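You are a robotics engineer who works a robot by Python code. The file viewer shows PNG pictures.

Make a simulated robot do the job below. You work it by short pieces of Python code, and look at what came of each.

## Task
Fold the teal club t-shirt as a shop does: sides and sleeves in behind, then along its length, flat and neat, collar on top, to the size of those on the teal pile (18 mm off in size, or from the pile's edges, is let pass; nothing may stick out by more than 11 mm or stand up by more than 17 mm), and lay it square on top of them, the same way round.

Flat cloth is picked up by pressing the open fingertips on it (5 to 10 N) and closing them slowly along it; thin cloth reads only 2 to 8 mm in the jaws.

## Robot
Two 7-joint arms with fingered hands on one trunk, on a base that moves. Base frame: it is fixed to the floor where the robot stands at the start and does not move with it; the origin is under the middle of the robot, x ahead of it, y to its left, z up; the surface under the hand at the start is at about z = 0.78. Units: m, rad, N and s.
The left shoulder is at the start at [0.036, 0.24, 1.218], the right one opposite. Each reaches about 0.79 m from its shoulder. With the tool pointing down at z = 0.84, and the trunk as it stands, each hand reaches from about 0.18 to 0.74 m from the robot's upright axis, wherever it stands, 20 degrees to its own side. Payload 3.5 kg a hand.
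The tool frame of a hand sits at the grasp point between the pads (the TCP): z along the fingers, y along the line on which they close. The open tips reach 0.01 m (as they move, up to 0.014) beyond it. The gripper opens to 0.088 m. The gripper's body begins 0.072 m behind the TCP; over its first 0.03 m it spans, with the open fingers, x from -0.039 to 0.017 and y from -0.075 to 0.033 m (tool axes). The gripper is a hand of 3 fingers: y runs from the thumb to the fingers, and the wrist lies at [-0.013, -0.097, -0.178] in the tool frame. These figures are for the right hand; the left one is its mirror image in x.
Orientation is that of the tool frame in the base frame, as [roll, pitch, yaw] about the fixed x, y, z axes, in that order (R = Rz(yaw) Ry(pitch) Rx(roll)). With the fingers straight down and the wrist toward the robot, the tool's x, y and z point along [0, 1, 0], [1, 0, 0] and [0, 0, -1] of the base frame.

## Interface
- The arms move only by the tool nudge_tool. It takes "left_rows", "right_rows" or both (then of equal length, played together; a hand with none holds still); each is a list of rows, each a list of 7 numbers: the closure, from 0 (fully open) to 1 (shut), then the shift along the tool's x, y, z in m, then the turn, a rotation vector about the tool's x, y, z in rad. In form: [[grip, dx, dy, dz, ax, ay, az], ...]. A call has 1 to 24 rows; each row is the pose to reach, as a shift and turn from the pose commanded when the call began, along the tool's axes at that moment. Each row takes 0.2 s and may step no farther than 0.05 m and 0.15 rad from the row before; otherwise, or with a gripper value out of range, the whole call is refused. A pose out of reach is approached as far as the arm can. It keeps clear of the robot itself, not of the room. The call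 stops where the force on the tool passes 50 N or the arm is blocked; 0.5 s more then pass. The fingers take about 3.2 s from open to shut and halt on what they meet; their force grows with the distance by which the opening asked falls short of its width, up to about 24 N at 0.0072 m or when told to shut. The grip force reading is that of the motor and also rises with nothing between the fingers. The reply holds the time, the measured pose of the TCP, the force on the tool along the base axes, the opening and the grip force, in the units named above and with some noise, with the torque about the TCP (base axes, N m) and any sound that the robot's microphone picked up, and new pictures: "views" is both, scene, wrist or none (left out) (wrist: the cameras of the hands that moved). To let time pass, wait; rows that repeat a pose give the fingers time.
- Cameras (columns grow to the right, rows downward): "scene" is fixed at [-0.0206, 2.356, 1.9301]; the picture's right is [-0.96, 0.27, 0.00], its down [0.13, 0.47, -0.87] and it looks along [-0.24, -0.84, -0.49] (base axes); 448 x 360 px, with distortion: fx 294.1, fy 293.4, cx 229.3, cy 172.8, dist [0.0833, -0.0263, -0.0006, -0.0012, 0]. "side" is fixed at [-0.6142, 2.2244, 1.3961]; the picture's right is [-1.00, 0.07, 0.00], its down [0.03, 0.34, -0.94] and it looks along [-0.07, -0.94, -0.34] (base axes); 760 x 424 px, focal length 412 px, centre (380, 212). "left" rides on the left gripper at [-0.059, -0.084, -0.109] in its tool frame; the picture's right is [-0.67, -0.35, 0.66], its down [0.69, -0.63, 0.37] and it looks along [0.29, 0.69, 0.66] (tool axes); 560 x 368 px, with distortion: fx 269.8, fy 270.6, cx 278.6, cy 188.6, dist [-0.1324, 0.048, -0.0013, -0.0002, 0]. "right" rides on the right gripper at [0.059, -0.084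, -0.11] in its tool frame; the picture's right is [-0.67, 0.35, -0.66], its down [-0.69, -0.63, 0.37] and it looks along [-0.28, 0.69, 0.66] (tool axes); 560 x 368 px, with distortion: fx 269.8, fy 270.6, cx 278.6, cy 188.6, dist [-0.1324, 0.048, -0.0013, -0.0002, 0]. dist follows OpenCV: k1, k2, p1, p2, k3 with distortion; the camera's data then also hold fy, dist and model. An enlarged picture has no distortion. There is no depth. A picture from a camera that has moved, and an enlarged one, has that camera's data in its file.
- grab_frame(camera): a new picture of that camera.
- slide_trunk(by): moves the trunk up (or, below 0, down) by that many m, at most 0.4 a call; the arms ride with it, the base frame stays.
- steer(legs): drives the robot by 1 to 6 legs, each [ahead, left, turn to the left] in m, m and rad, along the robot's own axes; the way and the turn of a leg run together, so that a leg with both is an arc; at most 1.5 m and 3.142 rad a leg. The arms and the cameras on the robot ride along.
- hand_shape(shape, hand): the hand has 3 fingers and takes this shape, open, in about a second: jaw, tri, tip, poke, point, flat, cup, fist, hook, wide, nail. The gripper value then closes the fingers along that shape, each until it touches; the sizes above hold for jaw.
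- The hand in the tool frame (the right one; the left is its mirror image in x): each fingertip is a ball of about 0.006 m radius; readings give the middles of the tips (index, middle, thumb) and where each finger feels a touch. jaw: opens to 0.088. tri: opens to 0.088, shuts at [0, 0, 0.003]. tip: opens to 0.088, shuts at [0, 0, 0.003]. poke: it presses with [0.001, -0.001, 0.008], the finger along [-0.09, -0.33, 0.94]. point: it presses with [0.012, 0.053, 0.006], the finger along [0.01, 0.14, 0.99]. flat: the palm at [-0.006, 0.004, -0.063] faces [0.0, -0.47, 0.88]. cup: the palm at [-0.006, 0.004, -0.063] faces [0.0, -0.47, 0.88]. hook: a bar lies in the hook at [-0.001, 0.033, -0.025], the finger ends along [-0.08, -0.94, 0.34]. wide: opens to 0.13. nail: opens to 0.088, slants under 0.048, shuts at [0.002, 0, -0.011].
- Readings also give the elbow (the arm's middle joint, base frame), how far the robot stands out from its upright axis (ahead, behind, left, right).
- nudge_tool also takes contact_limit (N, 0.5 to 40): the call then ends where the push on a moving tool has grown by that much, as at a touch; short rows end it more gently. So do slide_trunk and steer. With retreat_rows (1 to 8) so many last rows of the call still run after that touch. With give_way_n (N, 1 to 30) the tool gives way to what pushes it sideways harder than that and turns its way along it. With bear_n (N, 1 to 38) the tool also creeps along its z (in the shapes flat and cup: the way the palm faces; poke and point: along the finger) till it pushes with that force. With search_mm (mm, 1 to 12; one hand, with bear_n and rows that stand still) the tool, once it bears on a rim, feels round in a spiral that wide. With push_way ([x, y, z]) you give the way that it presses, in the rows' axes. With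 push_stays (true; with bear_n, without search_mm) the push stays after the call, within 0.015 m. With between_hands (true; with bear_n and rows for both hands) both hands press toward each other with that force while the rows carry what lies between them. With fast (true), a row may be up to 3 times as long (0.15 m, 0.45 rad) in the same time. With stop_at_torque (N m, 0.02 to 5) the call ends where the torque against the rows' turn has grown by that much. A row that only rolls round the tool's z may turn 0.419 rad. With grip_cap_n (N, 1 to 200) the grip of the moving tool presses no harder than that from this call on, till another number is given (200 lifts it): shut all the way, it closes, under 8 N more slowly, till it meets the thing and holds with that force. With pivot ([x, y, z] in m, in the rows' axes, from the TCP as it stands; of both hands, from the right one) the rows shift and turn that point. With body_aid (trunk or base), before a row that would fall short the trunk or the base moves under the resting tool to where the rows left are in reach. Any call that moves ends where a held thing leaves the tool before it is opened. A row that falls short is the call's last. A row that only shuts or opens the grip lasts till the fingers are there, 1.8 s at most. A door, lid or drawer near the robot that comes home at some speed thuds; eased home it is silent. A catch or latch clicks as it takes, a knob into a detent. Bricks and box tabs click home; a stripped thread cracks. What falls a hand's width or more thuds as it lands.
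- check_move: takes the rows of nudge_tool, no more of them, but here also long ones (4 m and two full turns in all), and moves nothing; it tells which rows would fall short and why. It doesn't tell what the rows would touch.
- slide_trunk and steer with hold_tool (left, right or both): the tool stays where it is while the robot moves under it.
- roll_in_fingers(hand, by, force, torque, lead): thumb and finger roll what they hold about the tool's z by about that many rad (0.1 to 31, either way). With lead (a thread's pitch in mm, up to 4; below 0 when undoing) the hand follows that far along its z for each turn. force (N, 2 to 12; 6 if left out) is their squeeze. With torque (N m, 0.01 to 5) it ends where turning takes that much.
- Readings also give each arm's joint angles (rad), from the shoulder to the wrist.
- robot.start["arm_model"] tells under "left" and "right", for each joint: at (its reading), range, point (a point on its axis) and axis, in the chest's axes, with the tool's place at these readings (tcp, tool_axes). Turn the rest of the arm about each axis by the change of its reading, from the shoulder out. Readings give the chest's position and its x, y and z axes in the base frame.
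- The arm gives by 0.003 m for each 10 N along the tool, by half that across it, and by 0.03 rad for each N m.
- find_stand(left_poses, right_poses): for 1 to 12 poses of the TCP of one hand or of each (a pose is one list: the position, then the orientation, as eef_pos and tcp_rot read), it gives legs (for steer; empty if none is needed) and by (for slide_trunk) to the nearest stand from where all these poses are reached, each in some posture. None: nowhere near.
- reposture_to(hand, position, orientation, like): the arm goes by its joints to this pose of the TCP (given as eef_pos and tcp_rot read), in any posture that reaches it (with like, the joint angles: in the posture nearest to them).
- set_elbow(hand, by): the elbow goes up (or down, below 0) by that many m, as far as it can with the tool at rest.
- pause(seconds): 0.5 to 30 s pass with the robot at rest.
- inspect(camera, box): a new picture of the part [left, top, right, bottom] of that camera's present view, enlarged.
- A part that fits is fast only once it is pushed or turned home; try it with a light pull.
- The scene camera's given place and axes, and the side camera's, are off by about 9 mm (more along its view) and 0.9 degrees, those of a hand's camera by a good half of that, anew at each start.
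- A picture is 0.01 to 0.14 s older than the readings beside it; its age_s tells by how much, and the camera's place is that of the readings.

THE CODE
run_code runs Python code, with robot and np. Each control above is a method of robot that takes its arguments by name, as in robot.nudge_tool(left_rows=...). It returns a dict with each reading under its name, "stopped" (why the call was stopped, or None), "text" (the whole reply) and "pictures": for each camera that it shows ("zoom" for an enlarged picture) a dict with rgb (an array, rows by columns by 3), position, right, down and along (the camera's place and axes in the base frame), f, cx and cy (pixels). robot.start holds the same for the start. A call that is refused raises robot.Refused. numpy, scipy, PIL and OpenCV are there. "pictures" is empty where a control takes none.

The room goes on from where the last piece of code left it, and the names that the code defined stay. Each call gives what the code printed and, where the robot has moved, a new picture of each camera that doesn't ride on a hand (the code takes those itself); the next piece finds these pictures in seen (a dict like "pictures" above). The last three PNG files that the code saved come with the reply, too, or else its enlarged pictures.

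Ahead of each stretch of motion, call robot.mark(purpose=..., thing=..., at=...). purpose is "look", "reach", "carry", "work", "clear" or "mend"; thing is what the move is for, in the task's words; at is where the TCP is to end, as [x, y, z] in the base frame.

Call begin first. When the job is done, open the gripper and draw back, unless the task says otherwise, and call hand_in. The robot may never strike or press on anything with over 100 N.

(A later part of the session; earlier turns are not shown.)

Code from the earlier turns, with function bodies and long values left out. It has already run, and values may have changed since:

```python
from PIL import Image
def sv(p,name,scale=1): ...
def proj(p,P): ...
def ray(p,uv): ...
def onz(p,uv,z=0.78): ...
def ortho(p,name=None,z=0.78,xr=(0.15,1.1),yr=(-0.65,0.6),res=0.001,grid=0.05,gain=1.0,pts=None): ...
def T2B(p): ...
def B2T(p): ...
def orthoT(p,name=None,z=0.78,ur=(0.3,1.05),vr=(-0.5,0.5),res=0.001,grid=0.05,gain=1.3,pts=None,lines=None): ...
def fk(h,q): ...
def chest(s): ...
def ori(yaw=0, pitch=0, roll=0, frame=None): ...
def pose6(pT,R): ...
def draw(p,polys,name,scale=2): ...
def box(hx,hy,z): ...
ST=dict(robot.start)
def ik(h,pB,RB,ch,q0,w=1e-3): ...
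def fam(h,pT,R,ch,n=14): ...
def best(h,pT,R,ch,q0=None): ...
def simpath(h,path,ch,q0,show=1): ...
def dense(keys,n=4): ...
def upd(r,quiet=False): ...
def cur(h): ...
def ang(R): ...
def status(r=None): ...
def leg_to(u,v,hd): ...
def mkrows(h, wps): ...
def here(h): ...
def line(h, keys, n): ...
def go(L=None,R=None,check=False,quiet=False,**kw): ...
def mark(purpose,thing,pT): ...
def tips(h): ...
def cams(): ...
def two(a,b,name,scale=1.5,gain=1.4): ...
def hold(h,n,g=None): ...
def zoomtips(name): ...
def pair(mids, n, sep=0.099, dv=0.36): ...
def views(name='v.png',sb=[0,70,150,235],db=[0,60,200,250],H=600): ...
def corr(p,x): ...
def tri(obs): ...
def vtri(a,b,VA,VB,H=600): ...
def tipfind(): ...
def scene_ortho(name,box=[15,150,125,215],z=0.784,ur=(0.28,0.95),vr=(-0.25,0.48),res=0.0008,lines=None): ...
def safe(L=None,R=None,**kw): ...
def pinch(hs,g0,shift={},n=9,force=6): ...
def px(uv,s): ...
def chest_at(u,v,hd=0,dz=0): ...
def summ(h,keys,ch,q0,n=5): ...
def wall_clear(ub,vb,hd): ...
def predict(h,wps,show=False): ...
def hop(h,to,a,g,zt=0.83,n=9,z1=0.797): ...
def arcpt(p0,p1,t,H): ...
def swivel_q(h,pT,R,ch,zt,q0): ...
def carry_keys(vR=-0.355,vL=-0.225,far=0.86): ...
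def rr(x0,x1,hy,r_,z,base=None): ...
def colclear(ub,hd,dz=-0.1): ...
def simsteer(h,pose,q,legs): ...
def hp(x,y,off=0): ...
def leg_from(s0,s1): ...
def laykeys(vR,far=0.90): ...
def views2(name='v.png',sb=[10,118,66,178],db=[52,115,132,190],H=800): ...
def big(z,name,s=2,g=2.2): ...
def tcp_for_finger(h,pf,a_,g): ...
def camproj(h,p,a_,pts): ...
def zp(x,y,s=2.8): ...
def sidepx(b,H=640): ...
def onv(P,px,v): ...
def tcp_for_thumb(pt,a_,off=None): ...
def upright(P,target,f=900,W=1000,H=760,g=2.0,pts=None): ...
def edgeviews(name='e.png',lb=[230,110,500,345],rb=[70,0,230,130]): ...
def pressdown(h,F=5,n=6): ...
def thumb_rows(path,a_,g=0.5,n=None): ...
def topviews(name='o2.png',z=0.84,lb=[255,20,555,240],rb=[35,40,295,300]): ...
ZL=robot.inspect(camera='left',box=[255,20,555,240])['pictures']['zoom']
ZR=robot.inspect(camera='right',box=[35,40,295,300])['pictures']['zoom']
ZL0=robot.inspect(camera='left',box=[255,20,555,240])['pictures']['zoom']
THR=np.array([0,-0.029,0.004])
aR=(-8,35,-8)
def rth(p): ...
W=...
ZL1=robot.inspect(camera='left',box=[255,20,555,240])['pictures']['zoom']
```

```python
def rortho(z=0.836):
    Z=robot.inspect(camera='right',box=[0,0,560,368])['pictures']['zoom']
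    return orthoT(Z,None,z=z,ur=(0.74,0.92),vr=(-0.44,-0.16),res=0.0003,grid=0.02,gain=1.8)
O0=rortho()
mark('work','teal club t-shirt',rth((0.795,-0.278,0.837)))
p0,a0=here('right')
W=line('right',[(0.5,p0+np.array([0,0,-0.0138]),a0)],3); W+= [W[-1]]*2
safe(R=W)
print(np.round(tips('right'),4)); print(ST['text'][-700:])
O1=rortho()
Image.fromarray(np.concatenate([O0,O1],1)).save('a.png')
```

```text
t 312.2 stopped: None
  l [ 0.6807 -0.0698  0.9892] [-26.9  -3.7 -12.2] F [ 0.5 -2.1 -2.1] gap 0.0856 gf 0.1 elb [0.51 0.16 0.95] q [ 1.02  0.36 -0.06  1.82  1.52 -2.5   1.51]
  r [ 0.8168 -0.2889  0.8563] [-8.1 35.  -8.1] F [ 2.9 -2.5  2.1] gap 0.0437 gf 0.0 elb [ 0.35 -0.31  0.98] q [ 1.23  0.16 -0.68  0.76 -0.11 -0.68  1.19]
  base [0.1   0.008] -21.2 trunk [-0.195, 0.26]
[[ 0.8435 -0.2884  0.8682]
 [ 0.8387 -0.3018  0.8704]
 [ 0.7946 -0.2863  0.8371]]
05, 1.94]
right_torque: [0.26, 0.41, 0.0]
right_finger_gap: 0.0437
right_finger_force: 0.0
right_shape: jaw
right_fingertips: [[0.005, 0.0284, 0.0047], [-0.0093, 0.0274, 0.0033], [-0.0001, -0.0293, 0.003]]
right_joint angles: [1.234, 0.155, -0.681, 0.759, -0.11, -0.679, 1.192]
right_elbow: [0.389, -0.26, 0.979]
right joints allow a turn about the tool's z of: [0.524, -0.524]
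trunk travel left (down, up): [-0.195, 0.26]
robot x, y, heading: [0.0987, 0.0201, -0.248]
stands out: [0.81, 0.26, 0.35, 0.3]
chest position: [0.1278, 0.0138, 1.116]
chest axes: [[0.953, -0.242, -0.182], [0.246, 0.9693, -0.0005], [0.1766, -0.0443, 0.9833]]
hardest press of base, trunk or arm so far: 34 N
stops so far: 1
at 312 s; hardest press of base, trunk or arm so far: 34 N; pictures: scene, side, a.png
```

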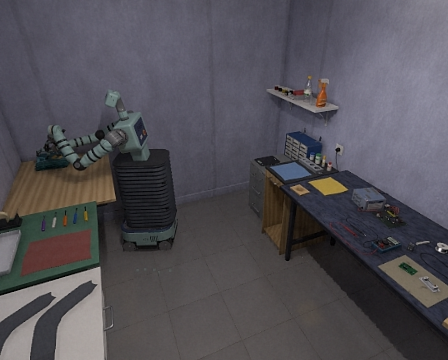

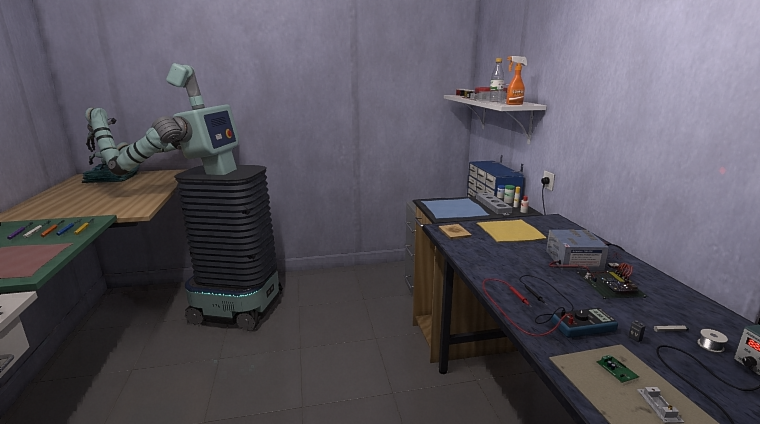

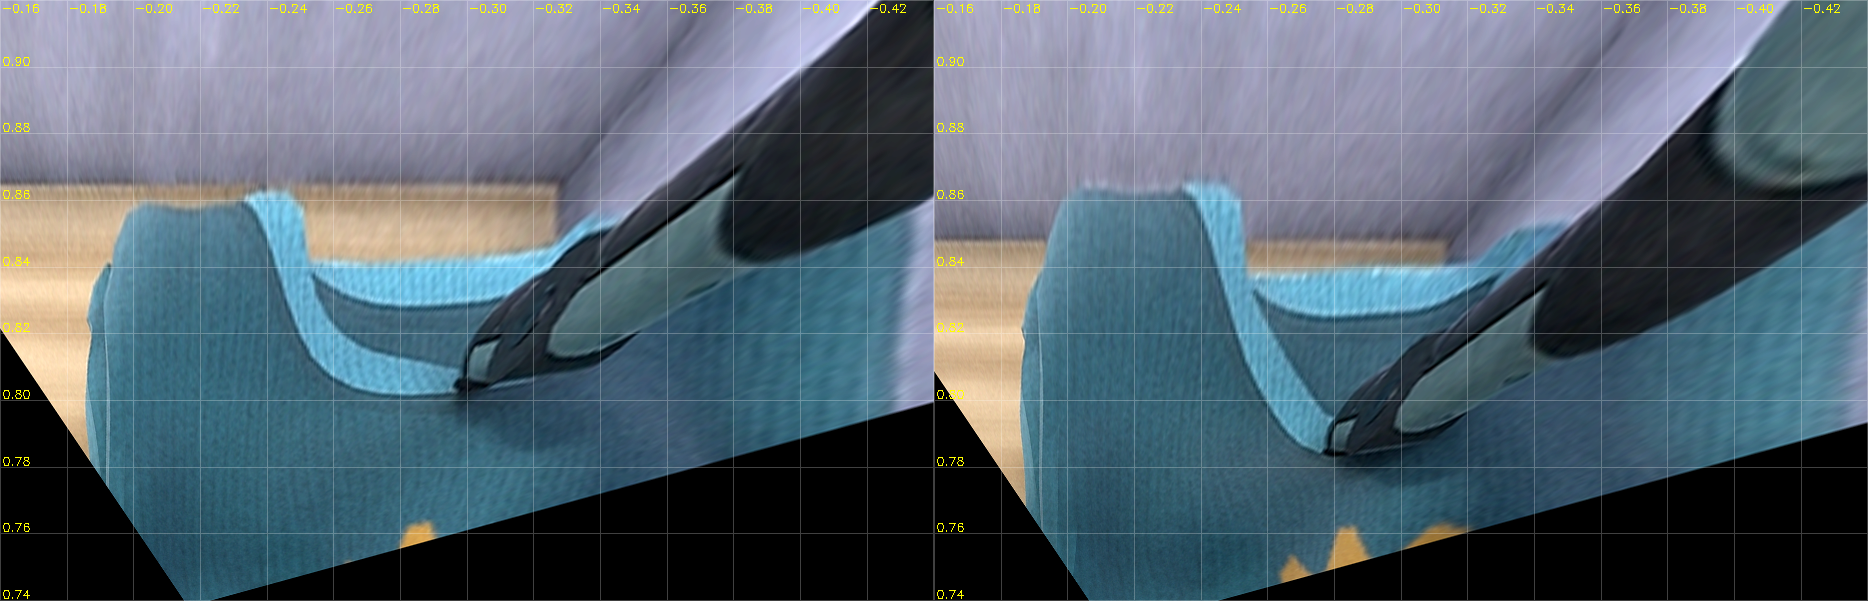

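```python
def lortho(z=0.835):
    Z=robot.inspect(camera='left',box=[255,20,555,240])['pictures']['zoom']
    return Z
def sview():
    return robot.inspect(camera='scene',box=[30,143,78,178])['pictures']['zoom']
La=lortho(); Sa=sview()
p0,a0=here('right')
W=line('right',[(0.5,p0+np.array([0,0.0055,-0.0003]),a0)],3); W+= [W[-1]]*1
safe(R=W)
print(np.round(tips('right'),4))
O2=rortho(); Lb=lortho(); Sb=sview()
Image.fromarray(np.concatenate([O1,O2],1)).save('a.png')
two(La,Lb,'b.png',scale=1.7,gain=1.7); two(Sa,Sb,'c.png',scale=2,gain=1.7)
```

```text
t 313.2 stopped: None
  l [ 0.6807 -0.0698  0.9892] [-26.9  -3.7 -12.2] F [ 0.4 -2.2 -2.1] gap 0.0856 gf 0.0 elb [0.51 0.16 0.95] q [ 1.02  0.36 -0.06  1.82  1.52 -2.5   1.51]
  r [ 0.8166 -0.2838  0.856 ] [-8.1 35.  -8.1] F [ 3.1 -2.1  1.8] gap 0.0437 gf 0.0 elb [ 0.35 -0.3   0.98] q [ 1.23  0.15 -0.68  0.76 -0.12 -0.69  1.2 ]
  base [0.1   0.008] -21.2 trunk [-0.195, 0.26]
[[ 0.8433 -0.2833  0.8679]
 [ 0.8386 -0.2967  0.8701]
 [ 0.7944 -0.2812  0.8368]]
at 313 s; hardest press of base, trunk or arm so far: 34 N; pictures: scene, side, a.png, b.png, c.png
```

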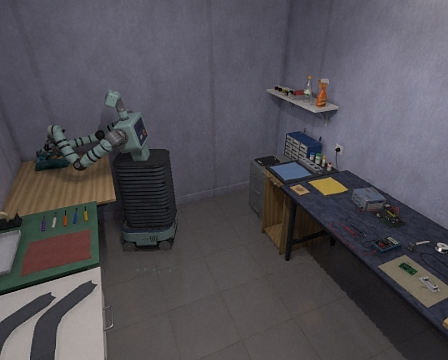

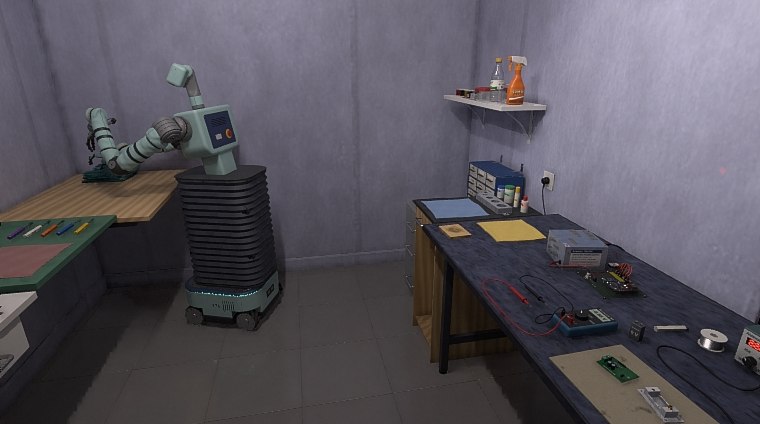

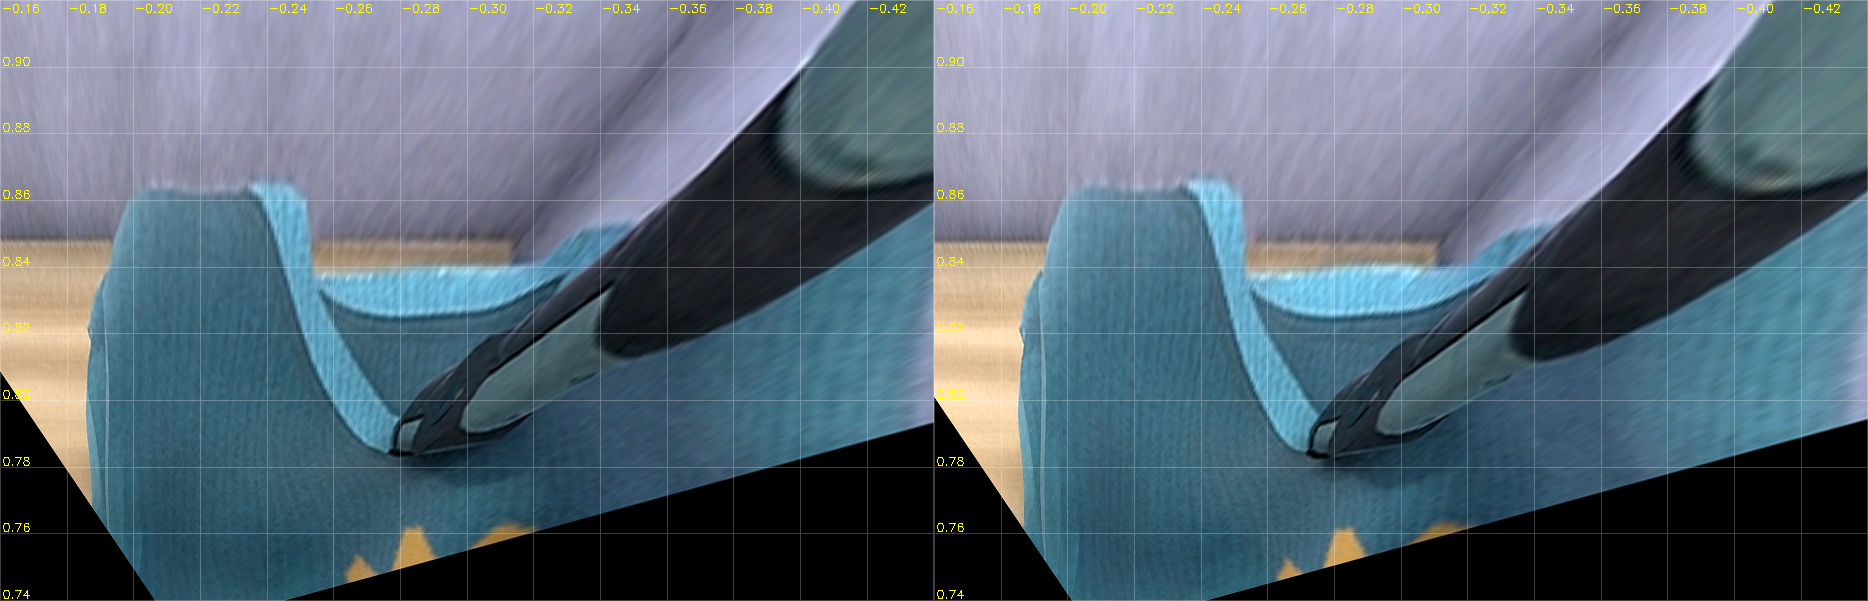

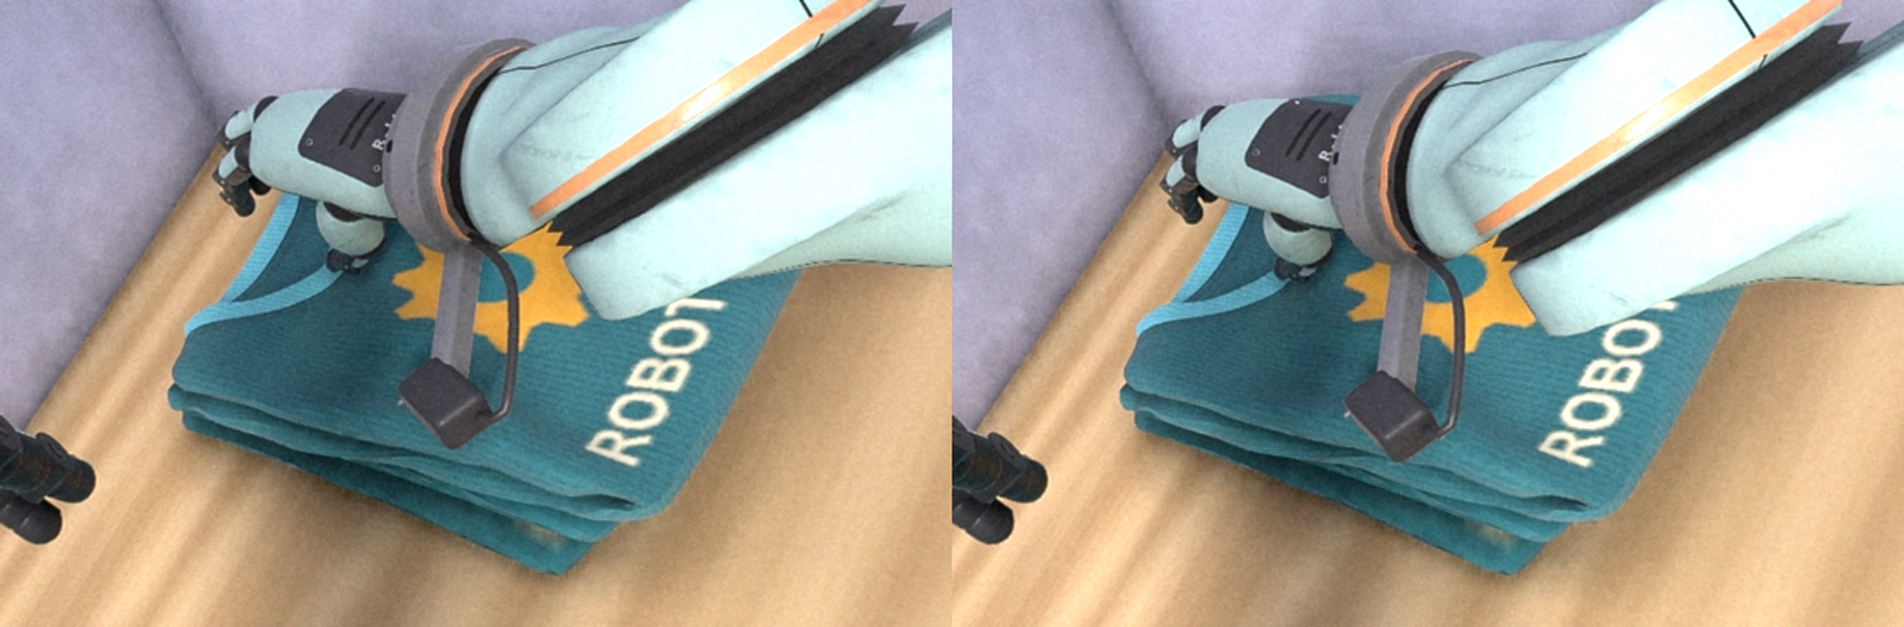

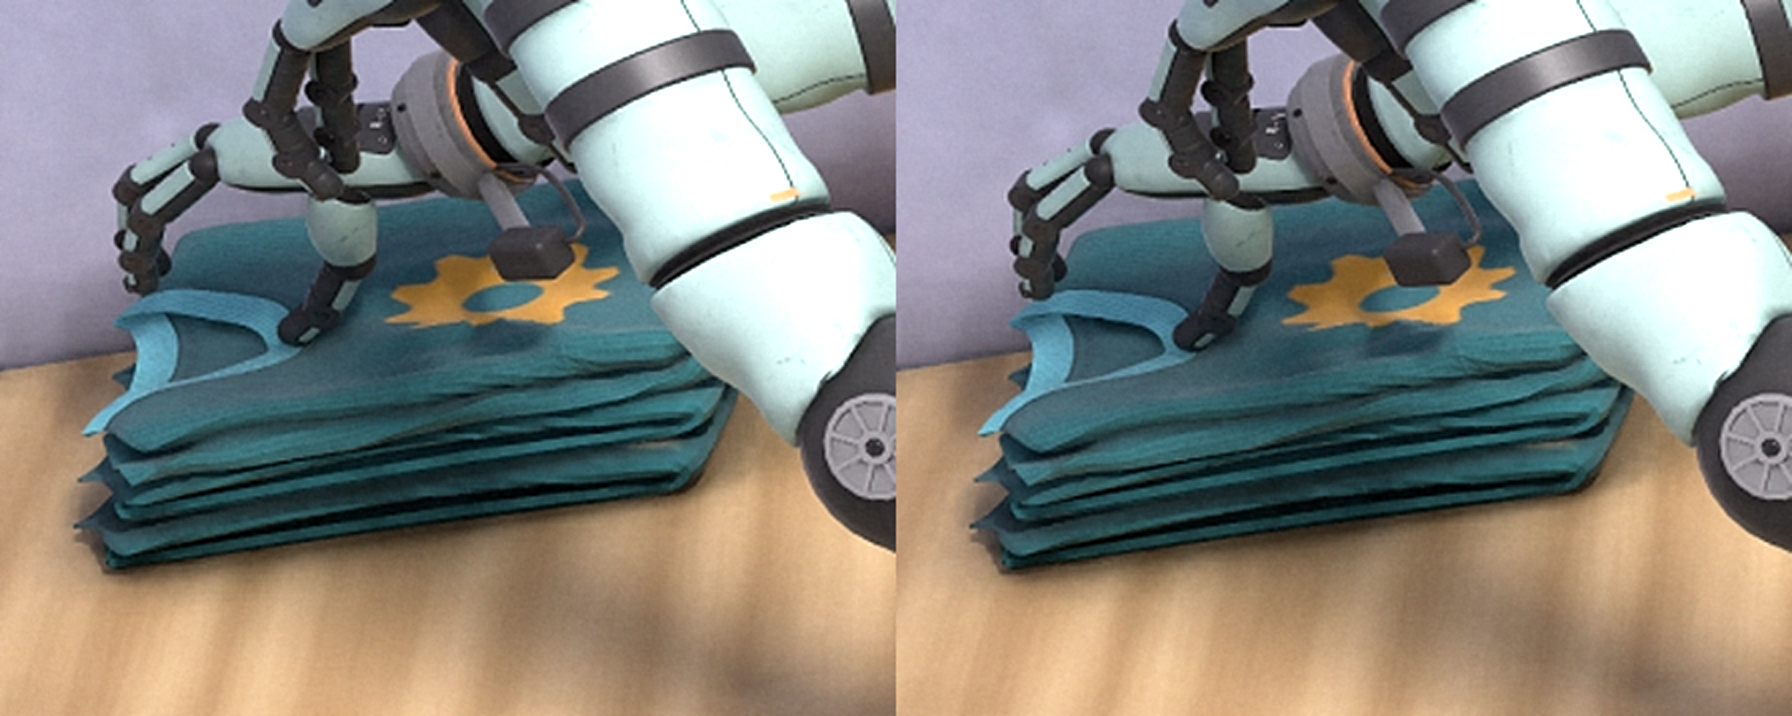

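```python
p0,a0=here('right')
W=line('right',[(0.5,p0+np.array([0,0.008,-0.0008]),a0)],4); W+= [W[-1]]*1
safe(R=W)
print(np.round(tips('right'),4))
O3=rortho(); Lc=lortho(); Sc=sview()
Image.fromarray(np.concatenate([O1,O3],1)).save('a.png')
two(La,Lc,'b.png',scale=1.7,gain=1.7); two(Sa,Sc,'c.png',scale=2,gain=1.7)
```

```text
t 314.4 stopped: None
  l [ 0.6807 -0.0697  0.9892] [-26.9  -3.7 -12.2] F [ 0.4 -2.2 -2. ] gap 0.0856 gf 0.0 elb [0.51 0.16 0.95] q [ 1.02  0.36 -0.06  1.82  1.52 -2.5   1.51]
  r [ 0.8163 -0.2758  0.8558] [-8.1 35.  -8.1] F [ 2.6 -1.8  1.4] gap 0.0443 gf 0.1 elb [ 0.36 -0.3   0.98] q [ 1.23  0.13 -0.68  0.76 -0.13 -0.7   1.21]
  base [0.1   0.008] -21.2 trunk [-0.195, 0.26]
[[ 0.8429 -0.2753  0.8677]
 [ 0.8382 -0.2887  0.8699]
 [ 0.7938 -0.2744  0.8377]]
at 314 s; hardest press of base, trunk or arm so far: 34 N; pictures: scene, side, a.png, b.png, c.png
```

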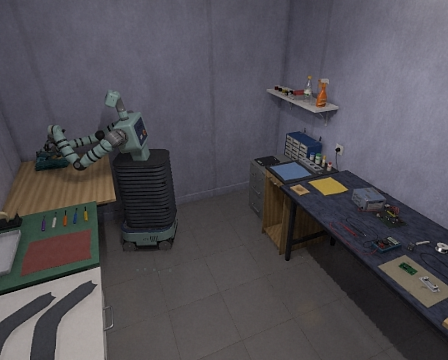

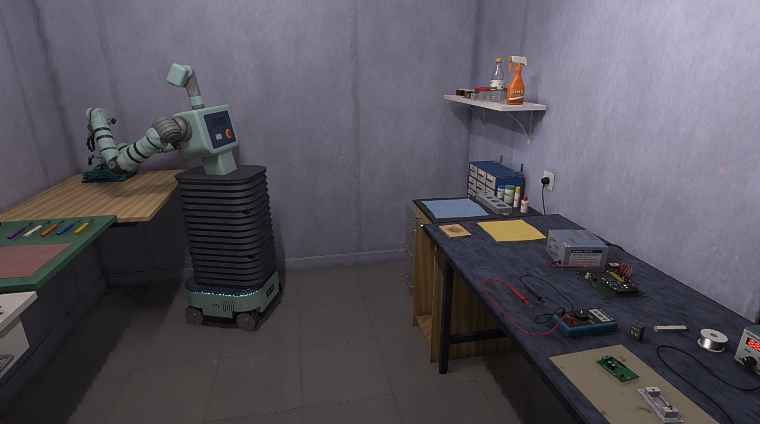

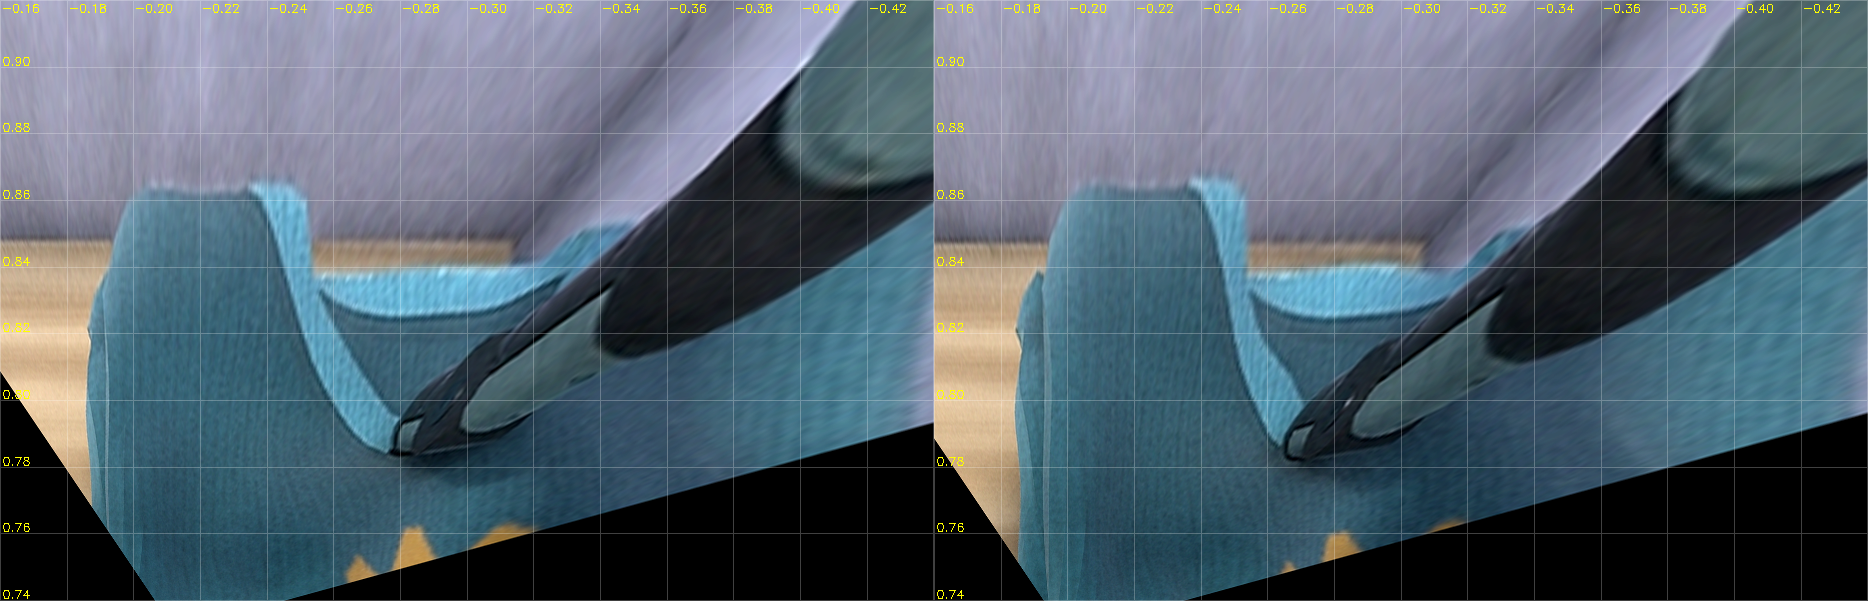

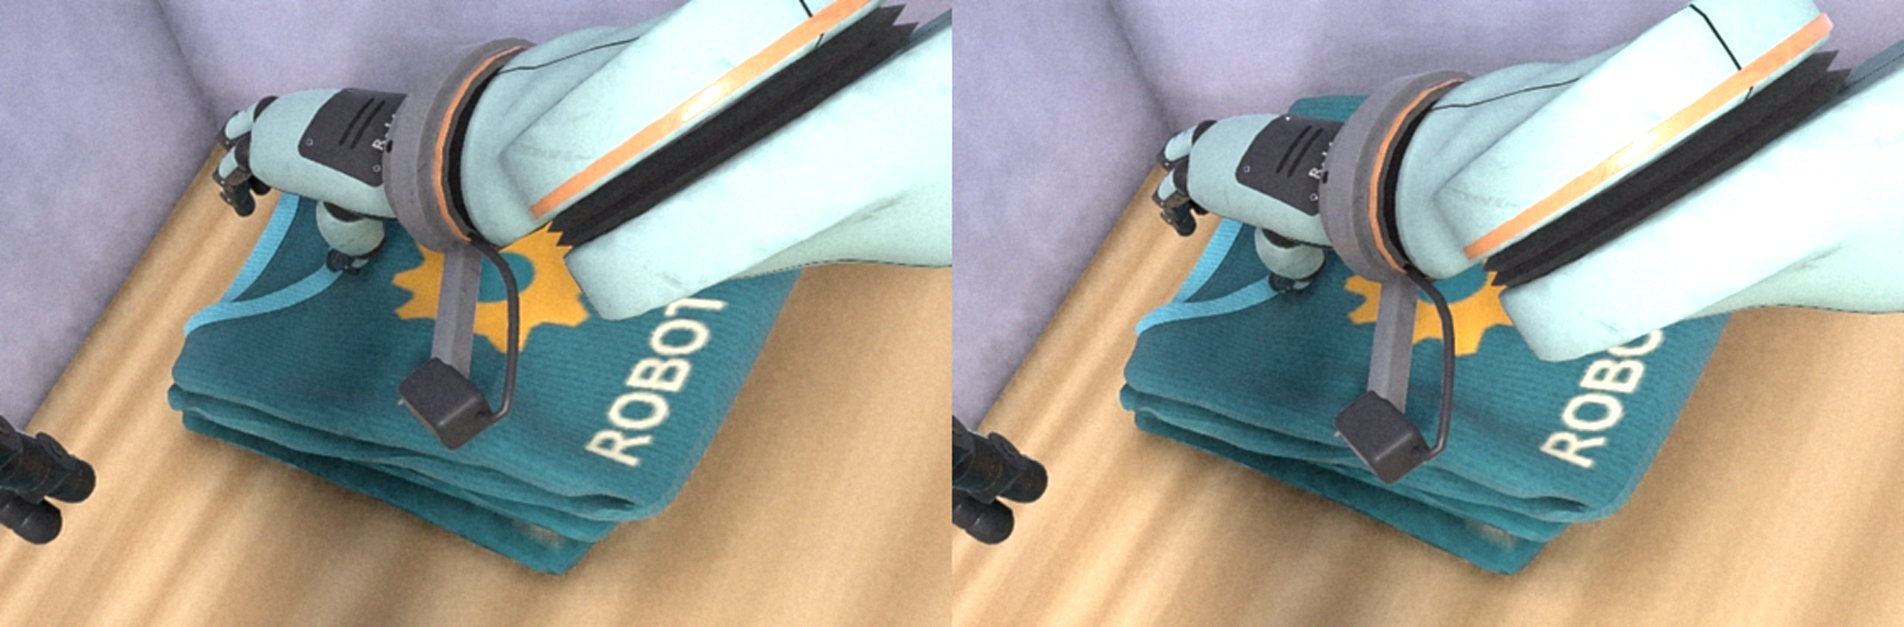

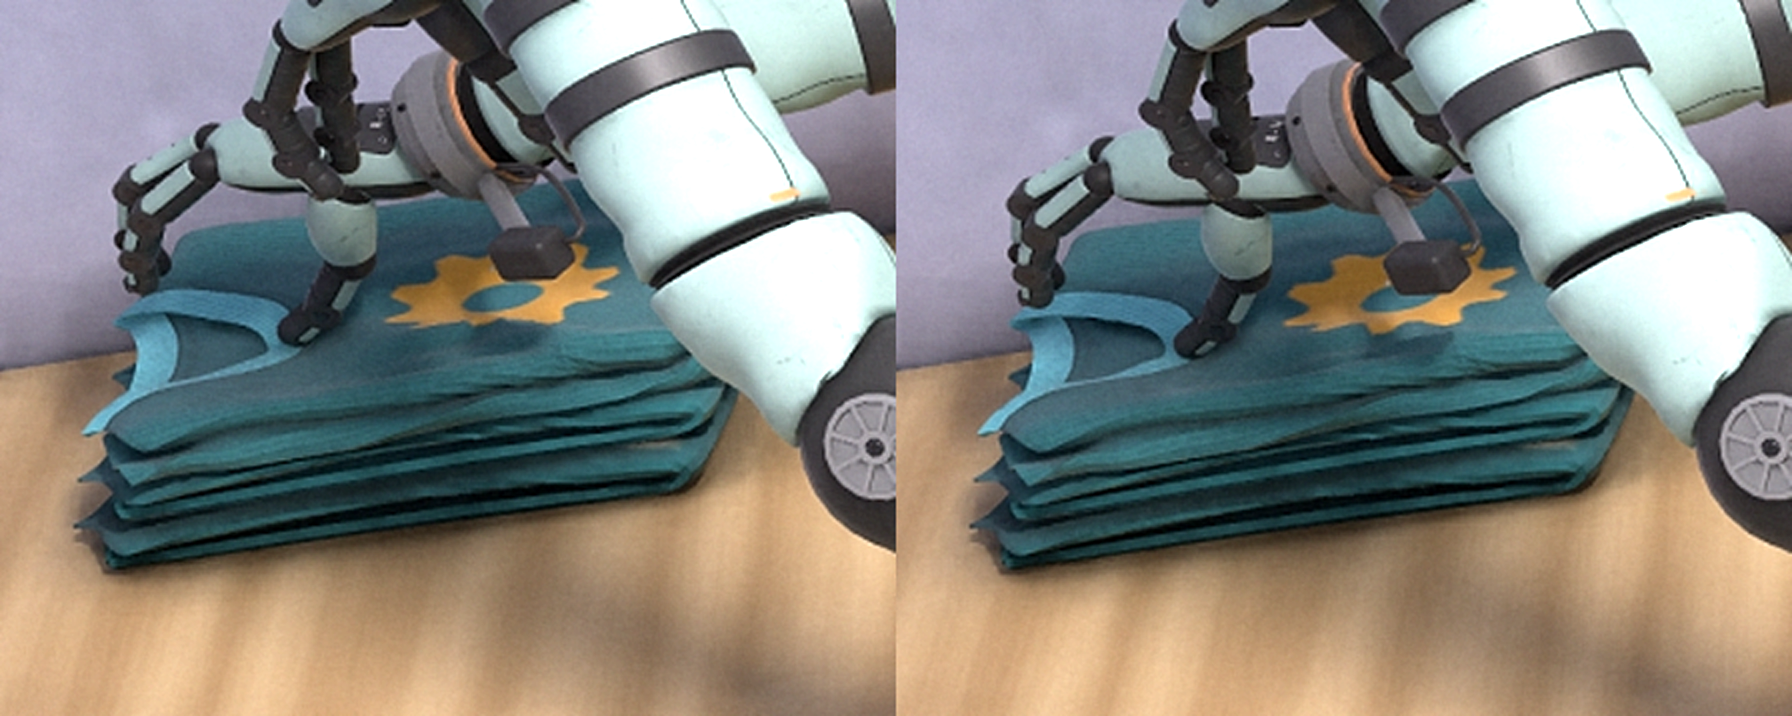

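```python
def handpts(pth,a_,g=0.5):
    R_=ori(*a_); tcp=tcp_for_thumb(pth,a_,THR); yy=0.006+0.0435*(1-g)
    P={'thumb':((0,-0.029,0.004),0.007),'thknuck':((0,-0.04,-0.03),0.011),'thbase':((0,-0.035,-0.06),0.018),
       'index':((0.005,yy,0.004),0.007),'middle':((-0.009,yy,0.004),0.007),'midknuck':((-0.013,yy+0.012,-0.025),0.010),'midbase':((-0.014,0.03,-0.06),0.011),
       'body1':((-0.039,0.033,-0.072),0),'body2':((-0.039,-0.075,-0.072),0),'body3':((0.017,-0.075,-0.072),0),'cam':((0.059,-0.084,-0.11),0.025),'wrist':((-0.013,-0.097,-0.178),0.045)}
    out={}
    for k,(o,r) in P.items(): out[k]=(tcp+B2T(R_@np.array(o)),r)
    return tcp,out
for a_ in [(-8,35,-25),(-8,25,-25),(-5,25,-20),(-12,25,-25),(-5,20,-25),(-10,20,-30),(0,25,-30)]:
    tcp,o=handpts((0.815,-0.414,0.838),a_)
    print(a_,tcp.round(3),'wall:',{k:round(p[1]-r+0.436,3) for k,(p,r) in o.items() if p[1]-r+0.436<0.03},'low:',{k:round(p[2]-r,3) for k,(p,r) in o.items() if p[2]-r<0.89})
    Wt=line('right',[(0.5,rth((0.795,-0.28,0.875)),aR),(0.5,tcp+np.array([0,0.01,0.04]),a_),(0.5,tcp,a_)],12); predict('right',Wt)
```

```text
(-8, 35, -25) [ 0.837 -0.415  0.858] wall: {'thumb': np.float64(0.015), 'thknuck': np.float64(0.029), 'index': np.float64(0.013), 'middle': np.float64(0.001), 'midknuck': np.float64(0.007), 'midbase': np.float64(0.024), 'body1': np.float64(0.019)} low: {'thumb': np.float64(0.831), 'thknuck': np.float64(0.846), 'thbase': np.float64(0.864), 'index': np.float64(0.862), 'middle': np.float64(0.867), 'body2': np.float64(0.882), 'body3': np.float64(0.862), 'cam': np.float64(0.846)}
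  pred right err 0.019 elbow zmin 0.98 v -0.32 -0.28 end [ 0.38 -0.29  1.03] [ 1.47  0.15 -1.21  0.2  -0.09 -0.49  1.51]
(-8, 25, -25) [ 0.84  -0.416  0.854] wall: {'thumb': np.float64(0.015), 'thknuck': np.float64(0.028), 'index': np.float64(0.012), 'middle': np.float64(-0.0), 'midknuck': np.float64(0.006), 'midbase': np.float64(0.022), 'body1': np.float64(0.016), 'body2': np.float64(0.03)} low: {'thumb': np.float64(0.831), 'thknuck': np.float64(0.85), 'thbase': np.float64(0.87), 'index': np.float64(0.853), 'middle': np.float64(0.858), 'midknuck': np.float64(0.886), 'body3': np.float64(0.874), 'cam': np.float64(0.861)}
  pred right err 0.03 elbow zmin 0.98 v -0.31 -0.27 end [ 0.39 -0.29  1.04] [ 1.52  0.16 -1.33  0.2   0.48 -0.51  1.06]
(-5, 25, -20) [ 0.84  -0.415  0.854] wall: {'thumb': np.float64(0.015), 'thknuck': np.float64(0.025), 'thbase': np.float64(0.028), 'index': np.float64(0.015), 'middle': np.float64(0.002), 'midknuck': np.float64(0.005), 'midbase': np.float64(0.017), 'body1': np.float64(0.01), 'body2': np.float64(0.018)} low: {'thumb': np.float64(0.831), 'thknuck': np.float64(0.851), 'thbase': np.float64(0.872), 'index': np.float64(0.853), 'middle': np.float64(0.858), 'midknuck': np.float64(0.886), 'body3': np.float64(0.878), 'cam': np.float64(0.869)}
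  pred right err 0.025 elbow zmin 0.98 v -0.32 -0.29 end [ 0.39 -0.3   1.05] [ 1.51  0.19 -1.27  0.2   0.6  -0.38  0.84]
(-12, 25, -25) [ 0.84  -0.417  0.854] wall: {'thumb': np.float64(0.015), 'thknuck': np.float64(0.03), 'index': np.float64(0.009), 'middle': np.float64(-0.003), 'midknuck': np.float64(0.002), 'midbase': np.float64(0.02), 'body1': np.float64(0.015)} low: {'thumb': np.float64(0.831), 'thknuck': np.float64(0.85), 'thbase': np.float64(0.87), 'index': np.float64(0.853), 'middle': np.float64(0.858), 'midknuck': np.float64(0.886), 'body3': np.float64(0.874), 'cam': np.float64(0.861)}
  pred right err 0.034 elbow zmin 0.98 v -0.31 -0.27 end [ 0.39 -0.28  1.04] [ 1.53  0.15 -1.37  0.2   0.5  -0.59  1.15]
(-5, 20, -25) [ 0.841 -0.415  0.851] wall: {'thumb': np.float64(0.015), 'thknuck': np.float64(0.027), 'index': np.float64(0.015), 'middle': np.float64(0.002), 'midknuck': np.float64(0.008), 'midbase': np.float64(0.022), 'body1': np.float64(0.016), 'body2': np.float64(0.025)} low: {'thumb': np.float64(0.831), 'thknuck': np.float64(0.852), 'thbase': np.float64(0.872), 'index': np.float64(0.848), 'middle': np.float64(0.854), 'midknuck': np.float64(0.881), 'body3': np.float64(0.88), 'cam': np.float64(0.868)}
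  pred right err 0.035 elbow zmin 0.98 v -0.31 -0.27 end [ 0.39 -0.29  1.05] [ 1.54  0.18 -1.36  0.2   0.73 -0.5   0.8 ]
(-10, 20, -30) [ 0.841 -0.417  0.851] wall: {'thumb': np.float64(0.015), 'index': np.float64(0.01), 'middle': np.float64(-0.002), 'midknuck': np.float64(0.006), 'midbase': np.float64(0.025), 'body1': np.float64(0.021)} low: {'thumb': np.float64(0.831), 'thknuck': np.float64(0.851), 'thbase': np.float64(0.87), 'index': np.float64(0.848), 'middle': np.float64(0.855), 'midknuck': np.float64(0.881), 'body3': np.float64(0.876), 'cam': np.float64(0.859)}
  pred right err 0.043 elbow zmin 0.98 v -0.31 -0.26 end [ 0.39 -0.28  1.05] [ 1.55  0.14 -1.41  0.2   0.62 -0.65  1.01]
(0, 25, -30) [ 0.84  -0.412  0.853] wall: {'thumb': np.float64(0.015), 'thknuck': np.float64(0.028), 'index': np.float64(0.019), 'middle': np.float64(0.007), 'midknuck': np.float64(0.015), 'body1': np.float64(0.026), 'body2': np.float64(0.026)} low: {'thumb': np.float64(0.831), 'thknuck': np.float64(0.849), 'thbase': np.float64(0.868), 'index': np.float64(0.853), 'middle': np.float64(0.859), 'midknuck': np.float64(0.886), 'body3': np.float64(0.871), 'cam': np.float64(0.852)}
  pred right err 0.025 elbow zmin 0.98 v -0.32 -0.28 end [ 0.39 -0.29  1.04] [ 1.51  0.17 -1.32  0.2   0.38 -0.43  0.98]
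at 314 s; hardest press of base, trunk or arm so far: 34 N; pictures: none, as the robot has not moved
```

```python
for u_ in (0.78,0.79,0.80):
  for a_ in [(0,27,-22),(2,30,-22),(0,33,-20)]:
    tcp,o=handpts((u_,-0.412,0.838),a_)
    print(u_,a_,tcp.round(3),'wall:',{k:float(round(p[1]-r+0.436,3)) for k,(p,r) in o.items() if p[1]-r+0.436<0.03},'low:',{k:float(round(p[2]-r,3)) for k,(p,r) in o.items() if p[2]-r<0.87})
    Wt=line('right',[(0.5,rth((0.795,-0.28,0.875)),aR),(0.5,tcp+np.array([0,0.01,0.04]),a_),(0.5,tcp,a_)],12); predict('right',Wt)
```

```text
0.78 (0, 27, -22) [ 0.804 -0.411  0.854] wall: {'thumb': 0.017, 'thknuck': 0.026, 'thbase': 0.03, 'index': 0.022, 'middle': 0.009, 'midknuck': 0.013, 'midbase': 0.024, 'body1': 0.016, 'body2': 0.016} low: {'thumb': 0.831, 'thknuck': 0.85, 'index': 0.855, 'middle': 0.86, 'cam': 0.863}
  pred right err 0.0 elbow zmin 0.98 v -0.36 -0.3 end [ 0.36 -0.35  1.01] [ 1.31  0.32 -0.77  0.61  0.22 -0.55  0.74]
0.78 (2, 30, -22) [ 0.803 -0.41   0.856] wall: {'thumb': 0.017, 'thknuck': 0.025, 'thbase': 0.029, 'index': 0.023, 'middle': 0.01, 'midknuck': 0.014, 'midbase': 0.025, 'body1': 0.017, 'body2': 0.013} low: {'thumb': 0.831, 'thknuck': 0.849, 'thbase': 0.868, 'index': 0.858, 'middle': 0.862, 'cam': 0.858}
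  pred right err 0.0 elbow zmin 0.98 v -0.37 -0.3 end [ 0.35 -0.36  1.  ] [ 1.27  0.35 -0.77  0.67  0.15 -0.5   0.79]
0.78 (0, 33, -20) [ 0.802 -0.411  0.857] wall: {'thumb': 0.017, 'thknuck': 0.025, 'thbase': 0.028, 'index': 0.022, 'middle': 0.009, 'midknuck': 0.012, 'midbase': 0.022, 'body1': 0.013, 'body2': 0.013, 'wrist': 0.029} low: {'thumb': 0.831, 'thknuck': 0.848, 'thbase': 0.867, 'index': 0.86, 'middle': 0.864, 'body3': 0.868, 'cam': 0.856}
  pred right err 0.0 elbow zmin 0.98 v -0.38 -0.3 end [ 0.34 -0.36  0.99] [ 1.24  0.35 -0.74  0.71  0.03 -0.49  0.9 ]
0.79 (0, 27, -22) [ 0.814 -0.411  0.854] wall: {'thumb': 0.017, 'thknuck': 0.026, 'thbase': 0.03, 'index': 0.022, 'middle': 0.009, 'midknuck': 0.013, 'midbase': 0.024, 'body1': 0.016, 'body2': 0.016} low: {'thumb': 0.831, 'thknuck': 0.85, 'index': 0.855, 'middle': 0.86, 'cam': 0.863}
  pred right err 0.0 elbow zmin 0.98 v -0.35 -0.3 end [ 0.37 -0.33  1.02] [ 1.38  0.25 -0.79  0.4   0.22 -0.44  0.7 ]
0.79 (2, 30, -22) [ 0.813 -0.41   0.856] wall: {'thumb': 0.017, 'thknuck': 0.025, 'thbase': 0.029, 'index': 0.023, 'middle': 0.01, 'midknuck': 0.014, 'midbase': 0.025, 'body1': 0.017, 'body2': 0.013} low: {'thumb': 0.831, 'thknuck': 0.849, 'thbase': 0.868, 'index': 0.858, 'middle': 0.862, 'cam': 0.858}
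  pred right err 0.0 elbow zmin 0.98 v -0.36 -0.3 end [ 0.36 -0.34  1.01] [ 1.33  0.3  -0.79  0.52  0.14 -0.42  0.78]
0.79 (0, 33, -20) [ 0.812 -0.411  0.857] wall: {'thumb': 0.017, 'thknuck': 0.025, 'thbase': 0.028, 'index': 0.022, 'middle': 0.009, 'midknuck': 0.012, 'midbase': 0.022, 'body1': 0.013, 'body2': 0.013, 'wrist': 0.029} low: {'thumb': 0.831, 'thknuck': 0.848, 'thbase': 0.867, 'index': 0.86, 'middle': 0.864, 'body3': 0.868, 'cam': 0.856}
  pred right err 0.0 elbow zmin 0.98 v -0.36 -0.3 end [ 0.36 -0.35  1.  ] [ 1.29  0.31 -0.75  0.57  0.   -0.41  0.91]
0.8 (0, 27, -22) [ 0.824 -0.411  0.854] wall: {'thumb': 0.017, 'thknuck': 0.026, 'thbase': 0.03, 'index': 0.022, 'middle': 0.009, 'midknuck': 0.013, 'midbase': 0.024, 'body1': 0.016, 'body2': 0.016} low: {'thumb': 0.831, 'thknuck': 0.85, 'index': 0.855, 'middle': 0.86, 'cam': 0.863}
  pred right err 0.006 elbow zmin 0.98 v -0.33 -0.3 end [ 0.38 -0.3   1.04] [ 1.47  0.18 -0.88  0.19  0.29 -0.31  0.67]
0.8 (2, 30, -22) [ 0.823 -0.41   0.856] wall: {'thumb': 0.017, 'thknuck': 0.025, 'thbase': 0.029, 'index': 0.023, 'middle': 0.01, 'midknuck': 0.014, 'midbase': 0.025, 'body1': 0.017, 'body2': 0.013} low: {'thumb': 0.831, 'thknuck': 0.849, 'thbase': 0.868, 'index': 0.858, 'middle': 0.862, 'cam': 0.858}
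  pred right err 0.002 elbow zmin 0.98 v -0.34 -0.3 end [ 0.38 -0.3   1.04] [ 1.45  0.19 -0.85  0.2   0.14 -0.23  0.74]
0.8 (0, 33, -20) [ 0.822 -0.411  0.857] wall: {'thumb': 0.017, 'thknuck': 0.025, 'thbase': 0.028, 'index': 0.022, 'middle': 0.009, 'midknuck': 0.012, 'midbase': 0.022, 'body1': 0.013, 'body2': 0.013, 'wrist': 0.029} low: {'thumb': 0.831, 'thknuck': 0.848, 'thbase': 0.867, 'index': 0.86, 'middle': 0.864, 'body3': 0.868, 'cam': 0.856}
  pred right err 0.0 elbow zmin 0.98 v -0.35 -0.3 end [ 0.37 -0.32  1.02] [ 1.39  0.23 -0.77  0.32 -0.08 -0.27  0.94]
at 314 s; hardest press of base, trunk or arm so far: 34 N; pictures: none, as the robot has not moved
```

```python
aT=(-1,28,-23)
def tth(p): return tcp_for_thumb(p,aT,THR)
p0,a0=here('right')
W=line('right',[(0.5,p0+np.array([0,-0.002,0.018]),a0),(0.5,tcp_for_thumb((0.788,-0.35,0.875),(-4,31,-17),THR),(-4,31,-17)),(0.5,tth((0.788,-0.406,0.868)),aT),(0.5,tth((0.788,-0.411,0.856)),aT)],12)
predict('right',W)
mark('reach','teal club t-shirt',tth((0.788,-0.412,0.838)))
safe(R=W)
print(np.round(tips('right'),4))
Ld=lortho(); Sd=sview()
Zr=robot.inspect(camera='right',box=[0,0,560,368])['pictures']['zoom']
two(Ld,Zr,'a.png',scale=1.7,gain=1.7); two(Sa,Sd,'c.png',scale=2,gain=1.7)
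```

```text
pred right err 0.0 elbow zmin 0.98 v -0.35 -0.3 end [ 0.36 -0.34  1.02] [ 1.35  0.3  -0.76  0.57  0.19 -0.58  0.78]
t 318.0 stopped: None
  l [ 0.6805 -0.0701  0.9892] [-26.9  -3.7 -12.2] F [ 0.2 -2.1 -2.1] gap 0.0856 gf 0.1 elb [0.51 0.16 0.95] q [ 1.02  0.36 -0.06  1.82  1.52 -2.49  1.51]
  r [ 0.8121 -0.4088  0.8723] [ -1.1  28.1 -22.7] F [ 3.4 -0.6  1. ] gap 0.0445 gf 0.1 elb [ 0.36 -0.35  1.02] q [ 1.33  0.31 -0.75  0.62  0.2  -0.6   0.79]
  base [0.1   0.008] -21.2 trunk [-0.195, 0.26]
[[ 0.8402 -0.4066  0.8802]
 [ 0.8358 -0.4191  0.8857]
 [ 0.7881 -0.4093  0.856 ]]
at 318 s; hardest press of base, trunk or arm so far: 34 N; pictures: scene, side, a.png, c.png
```

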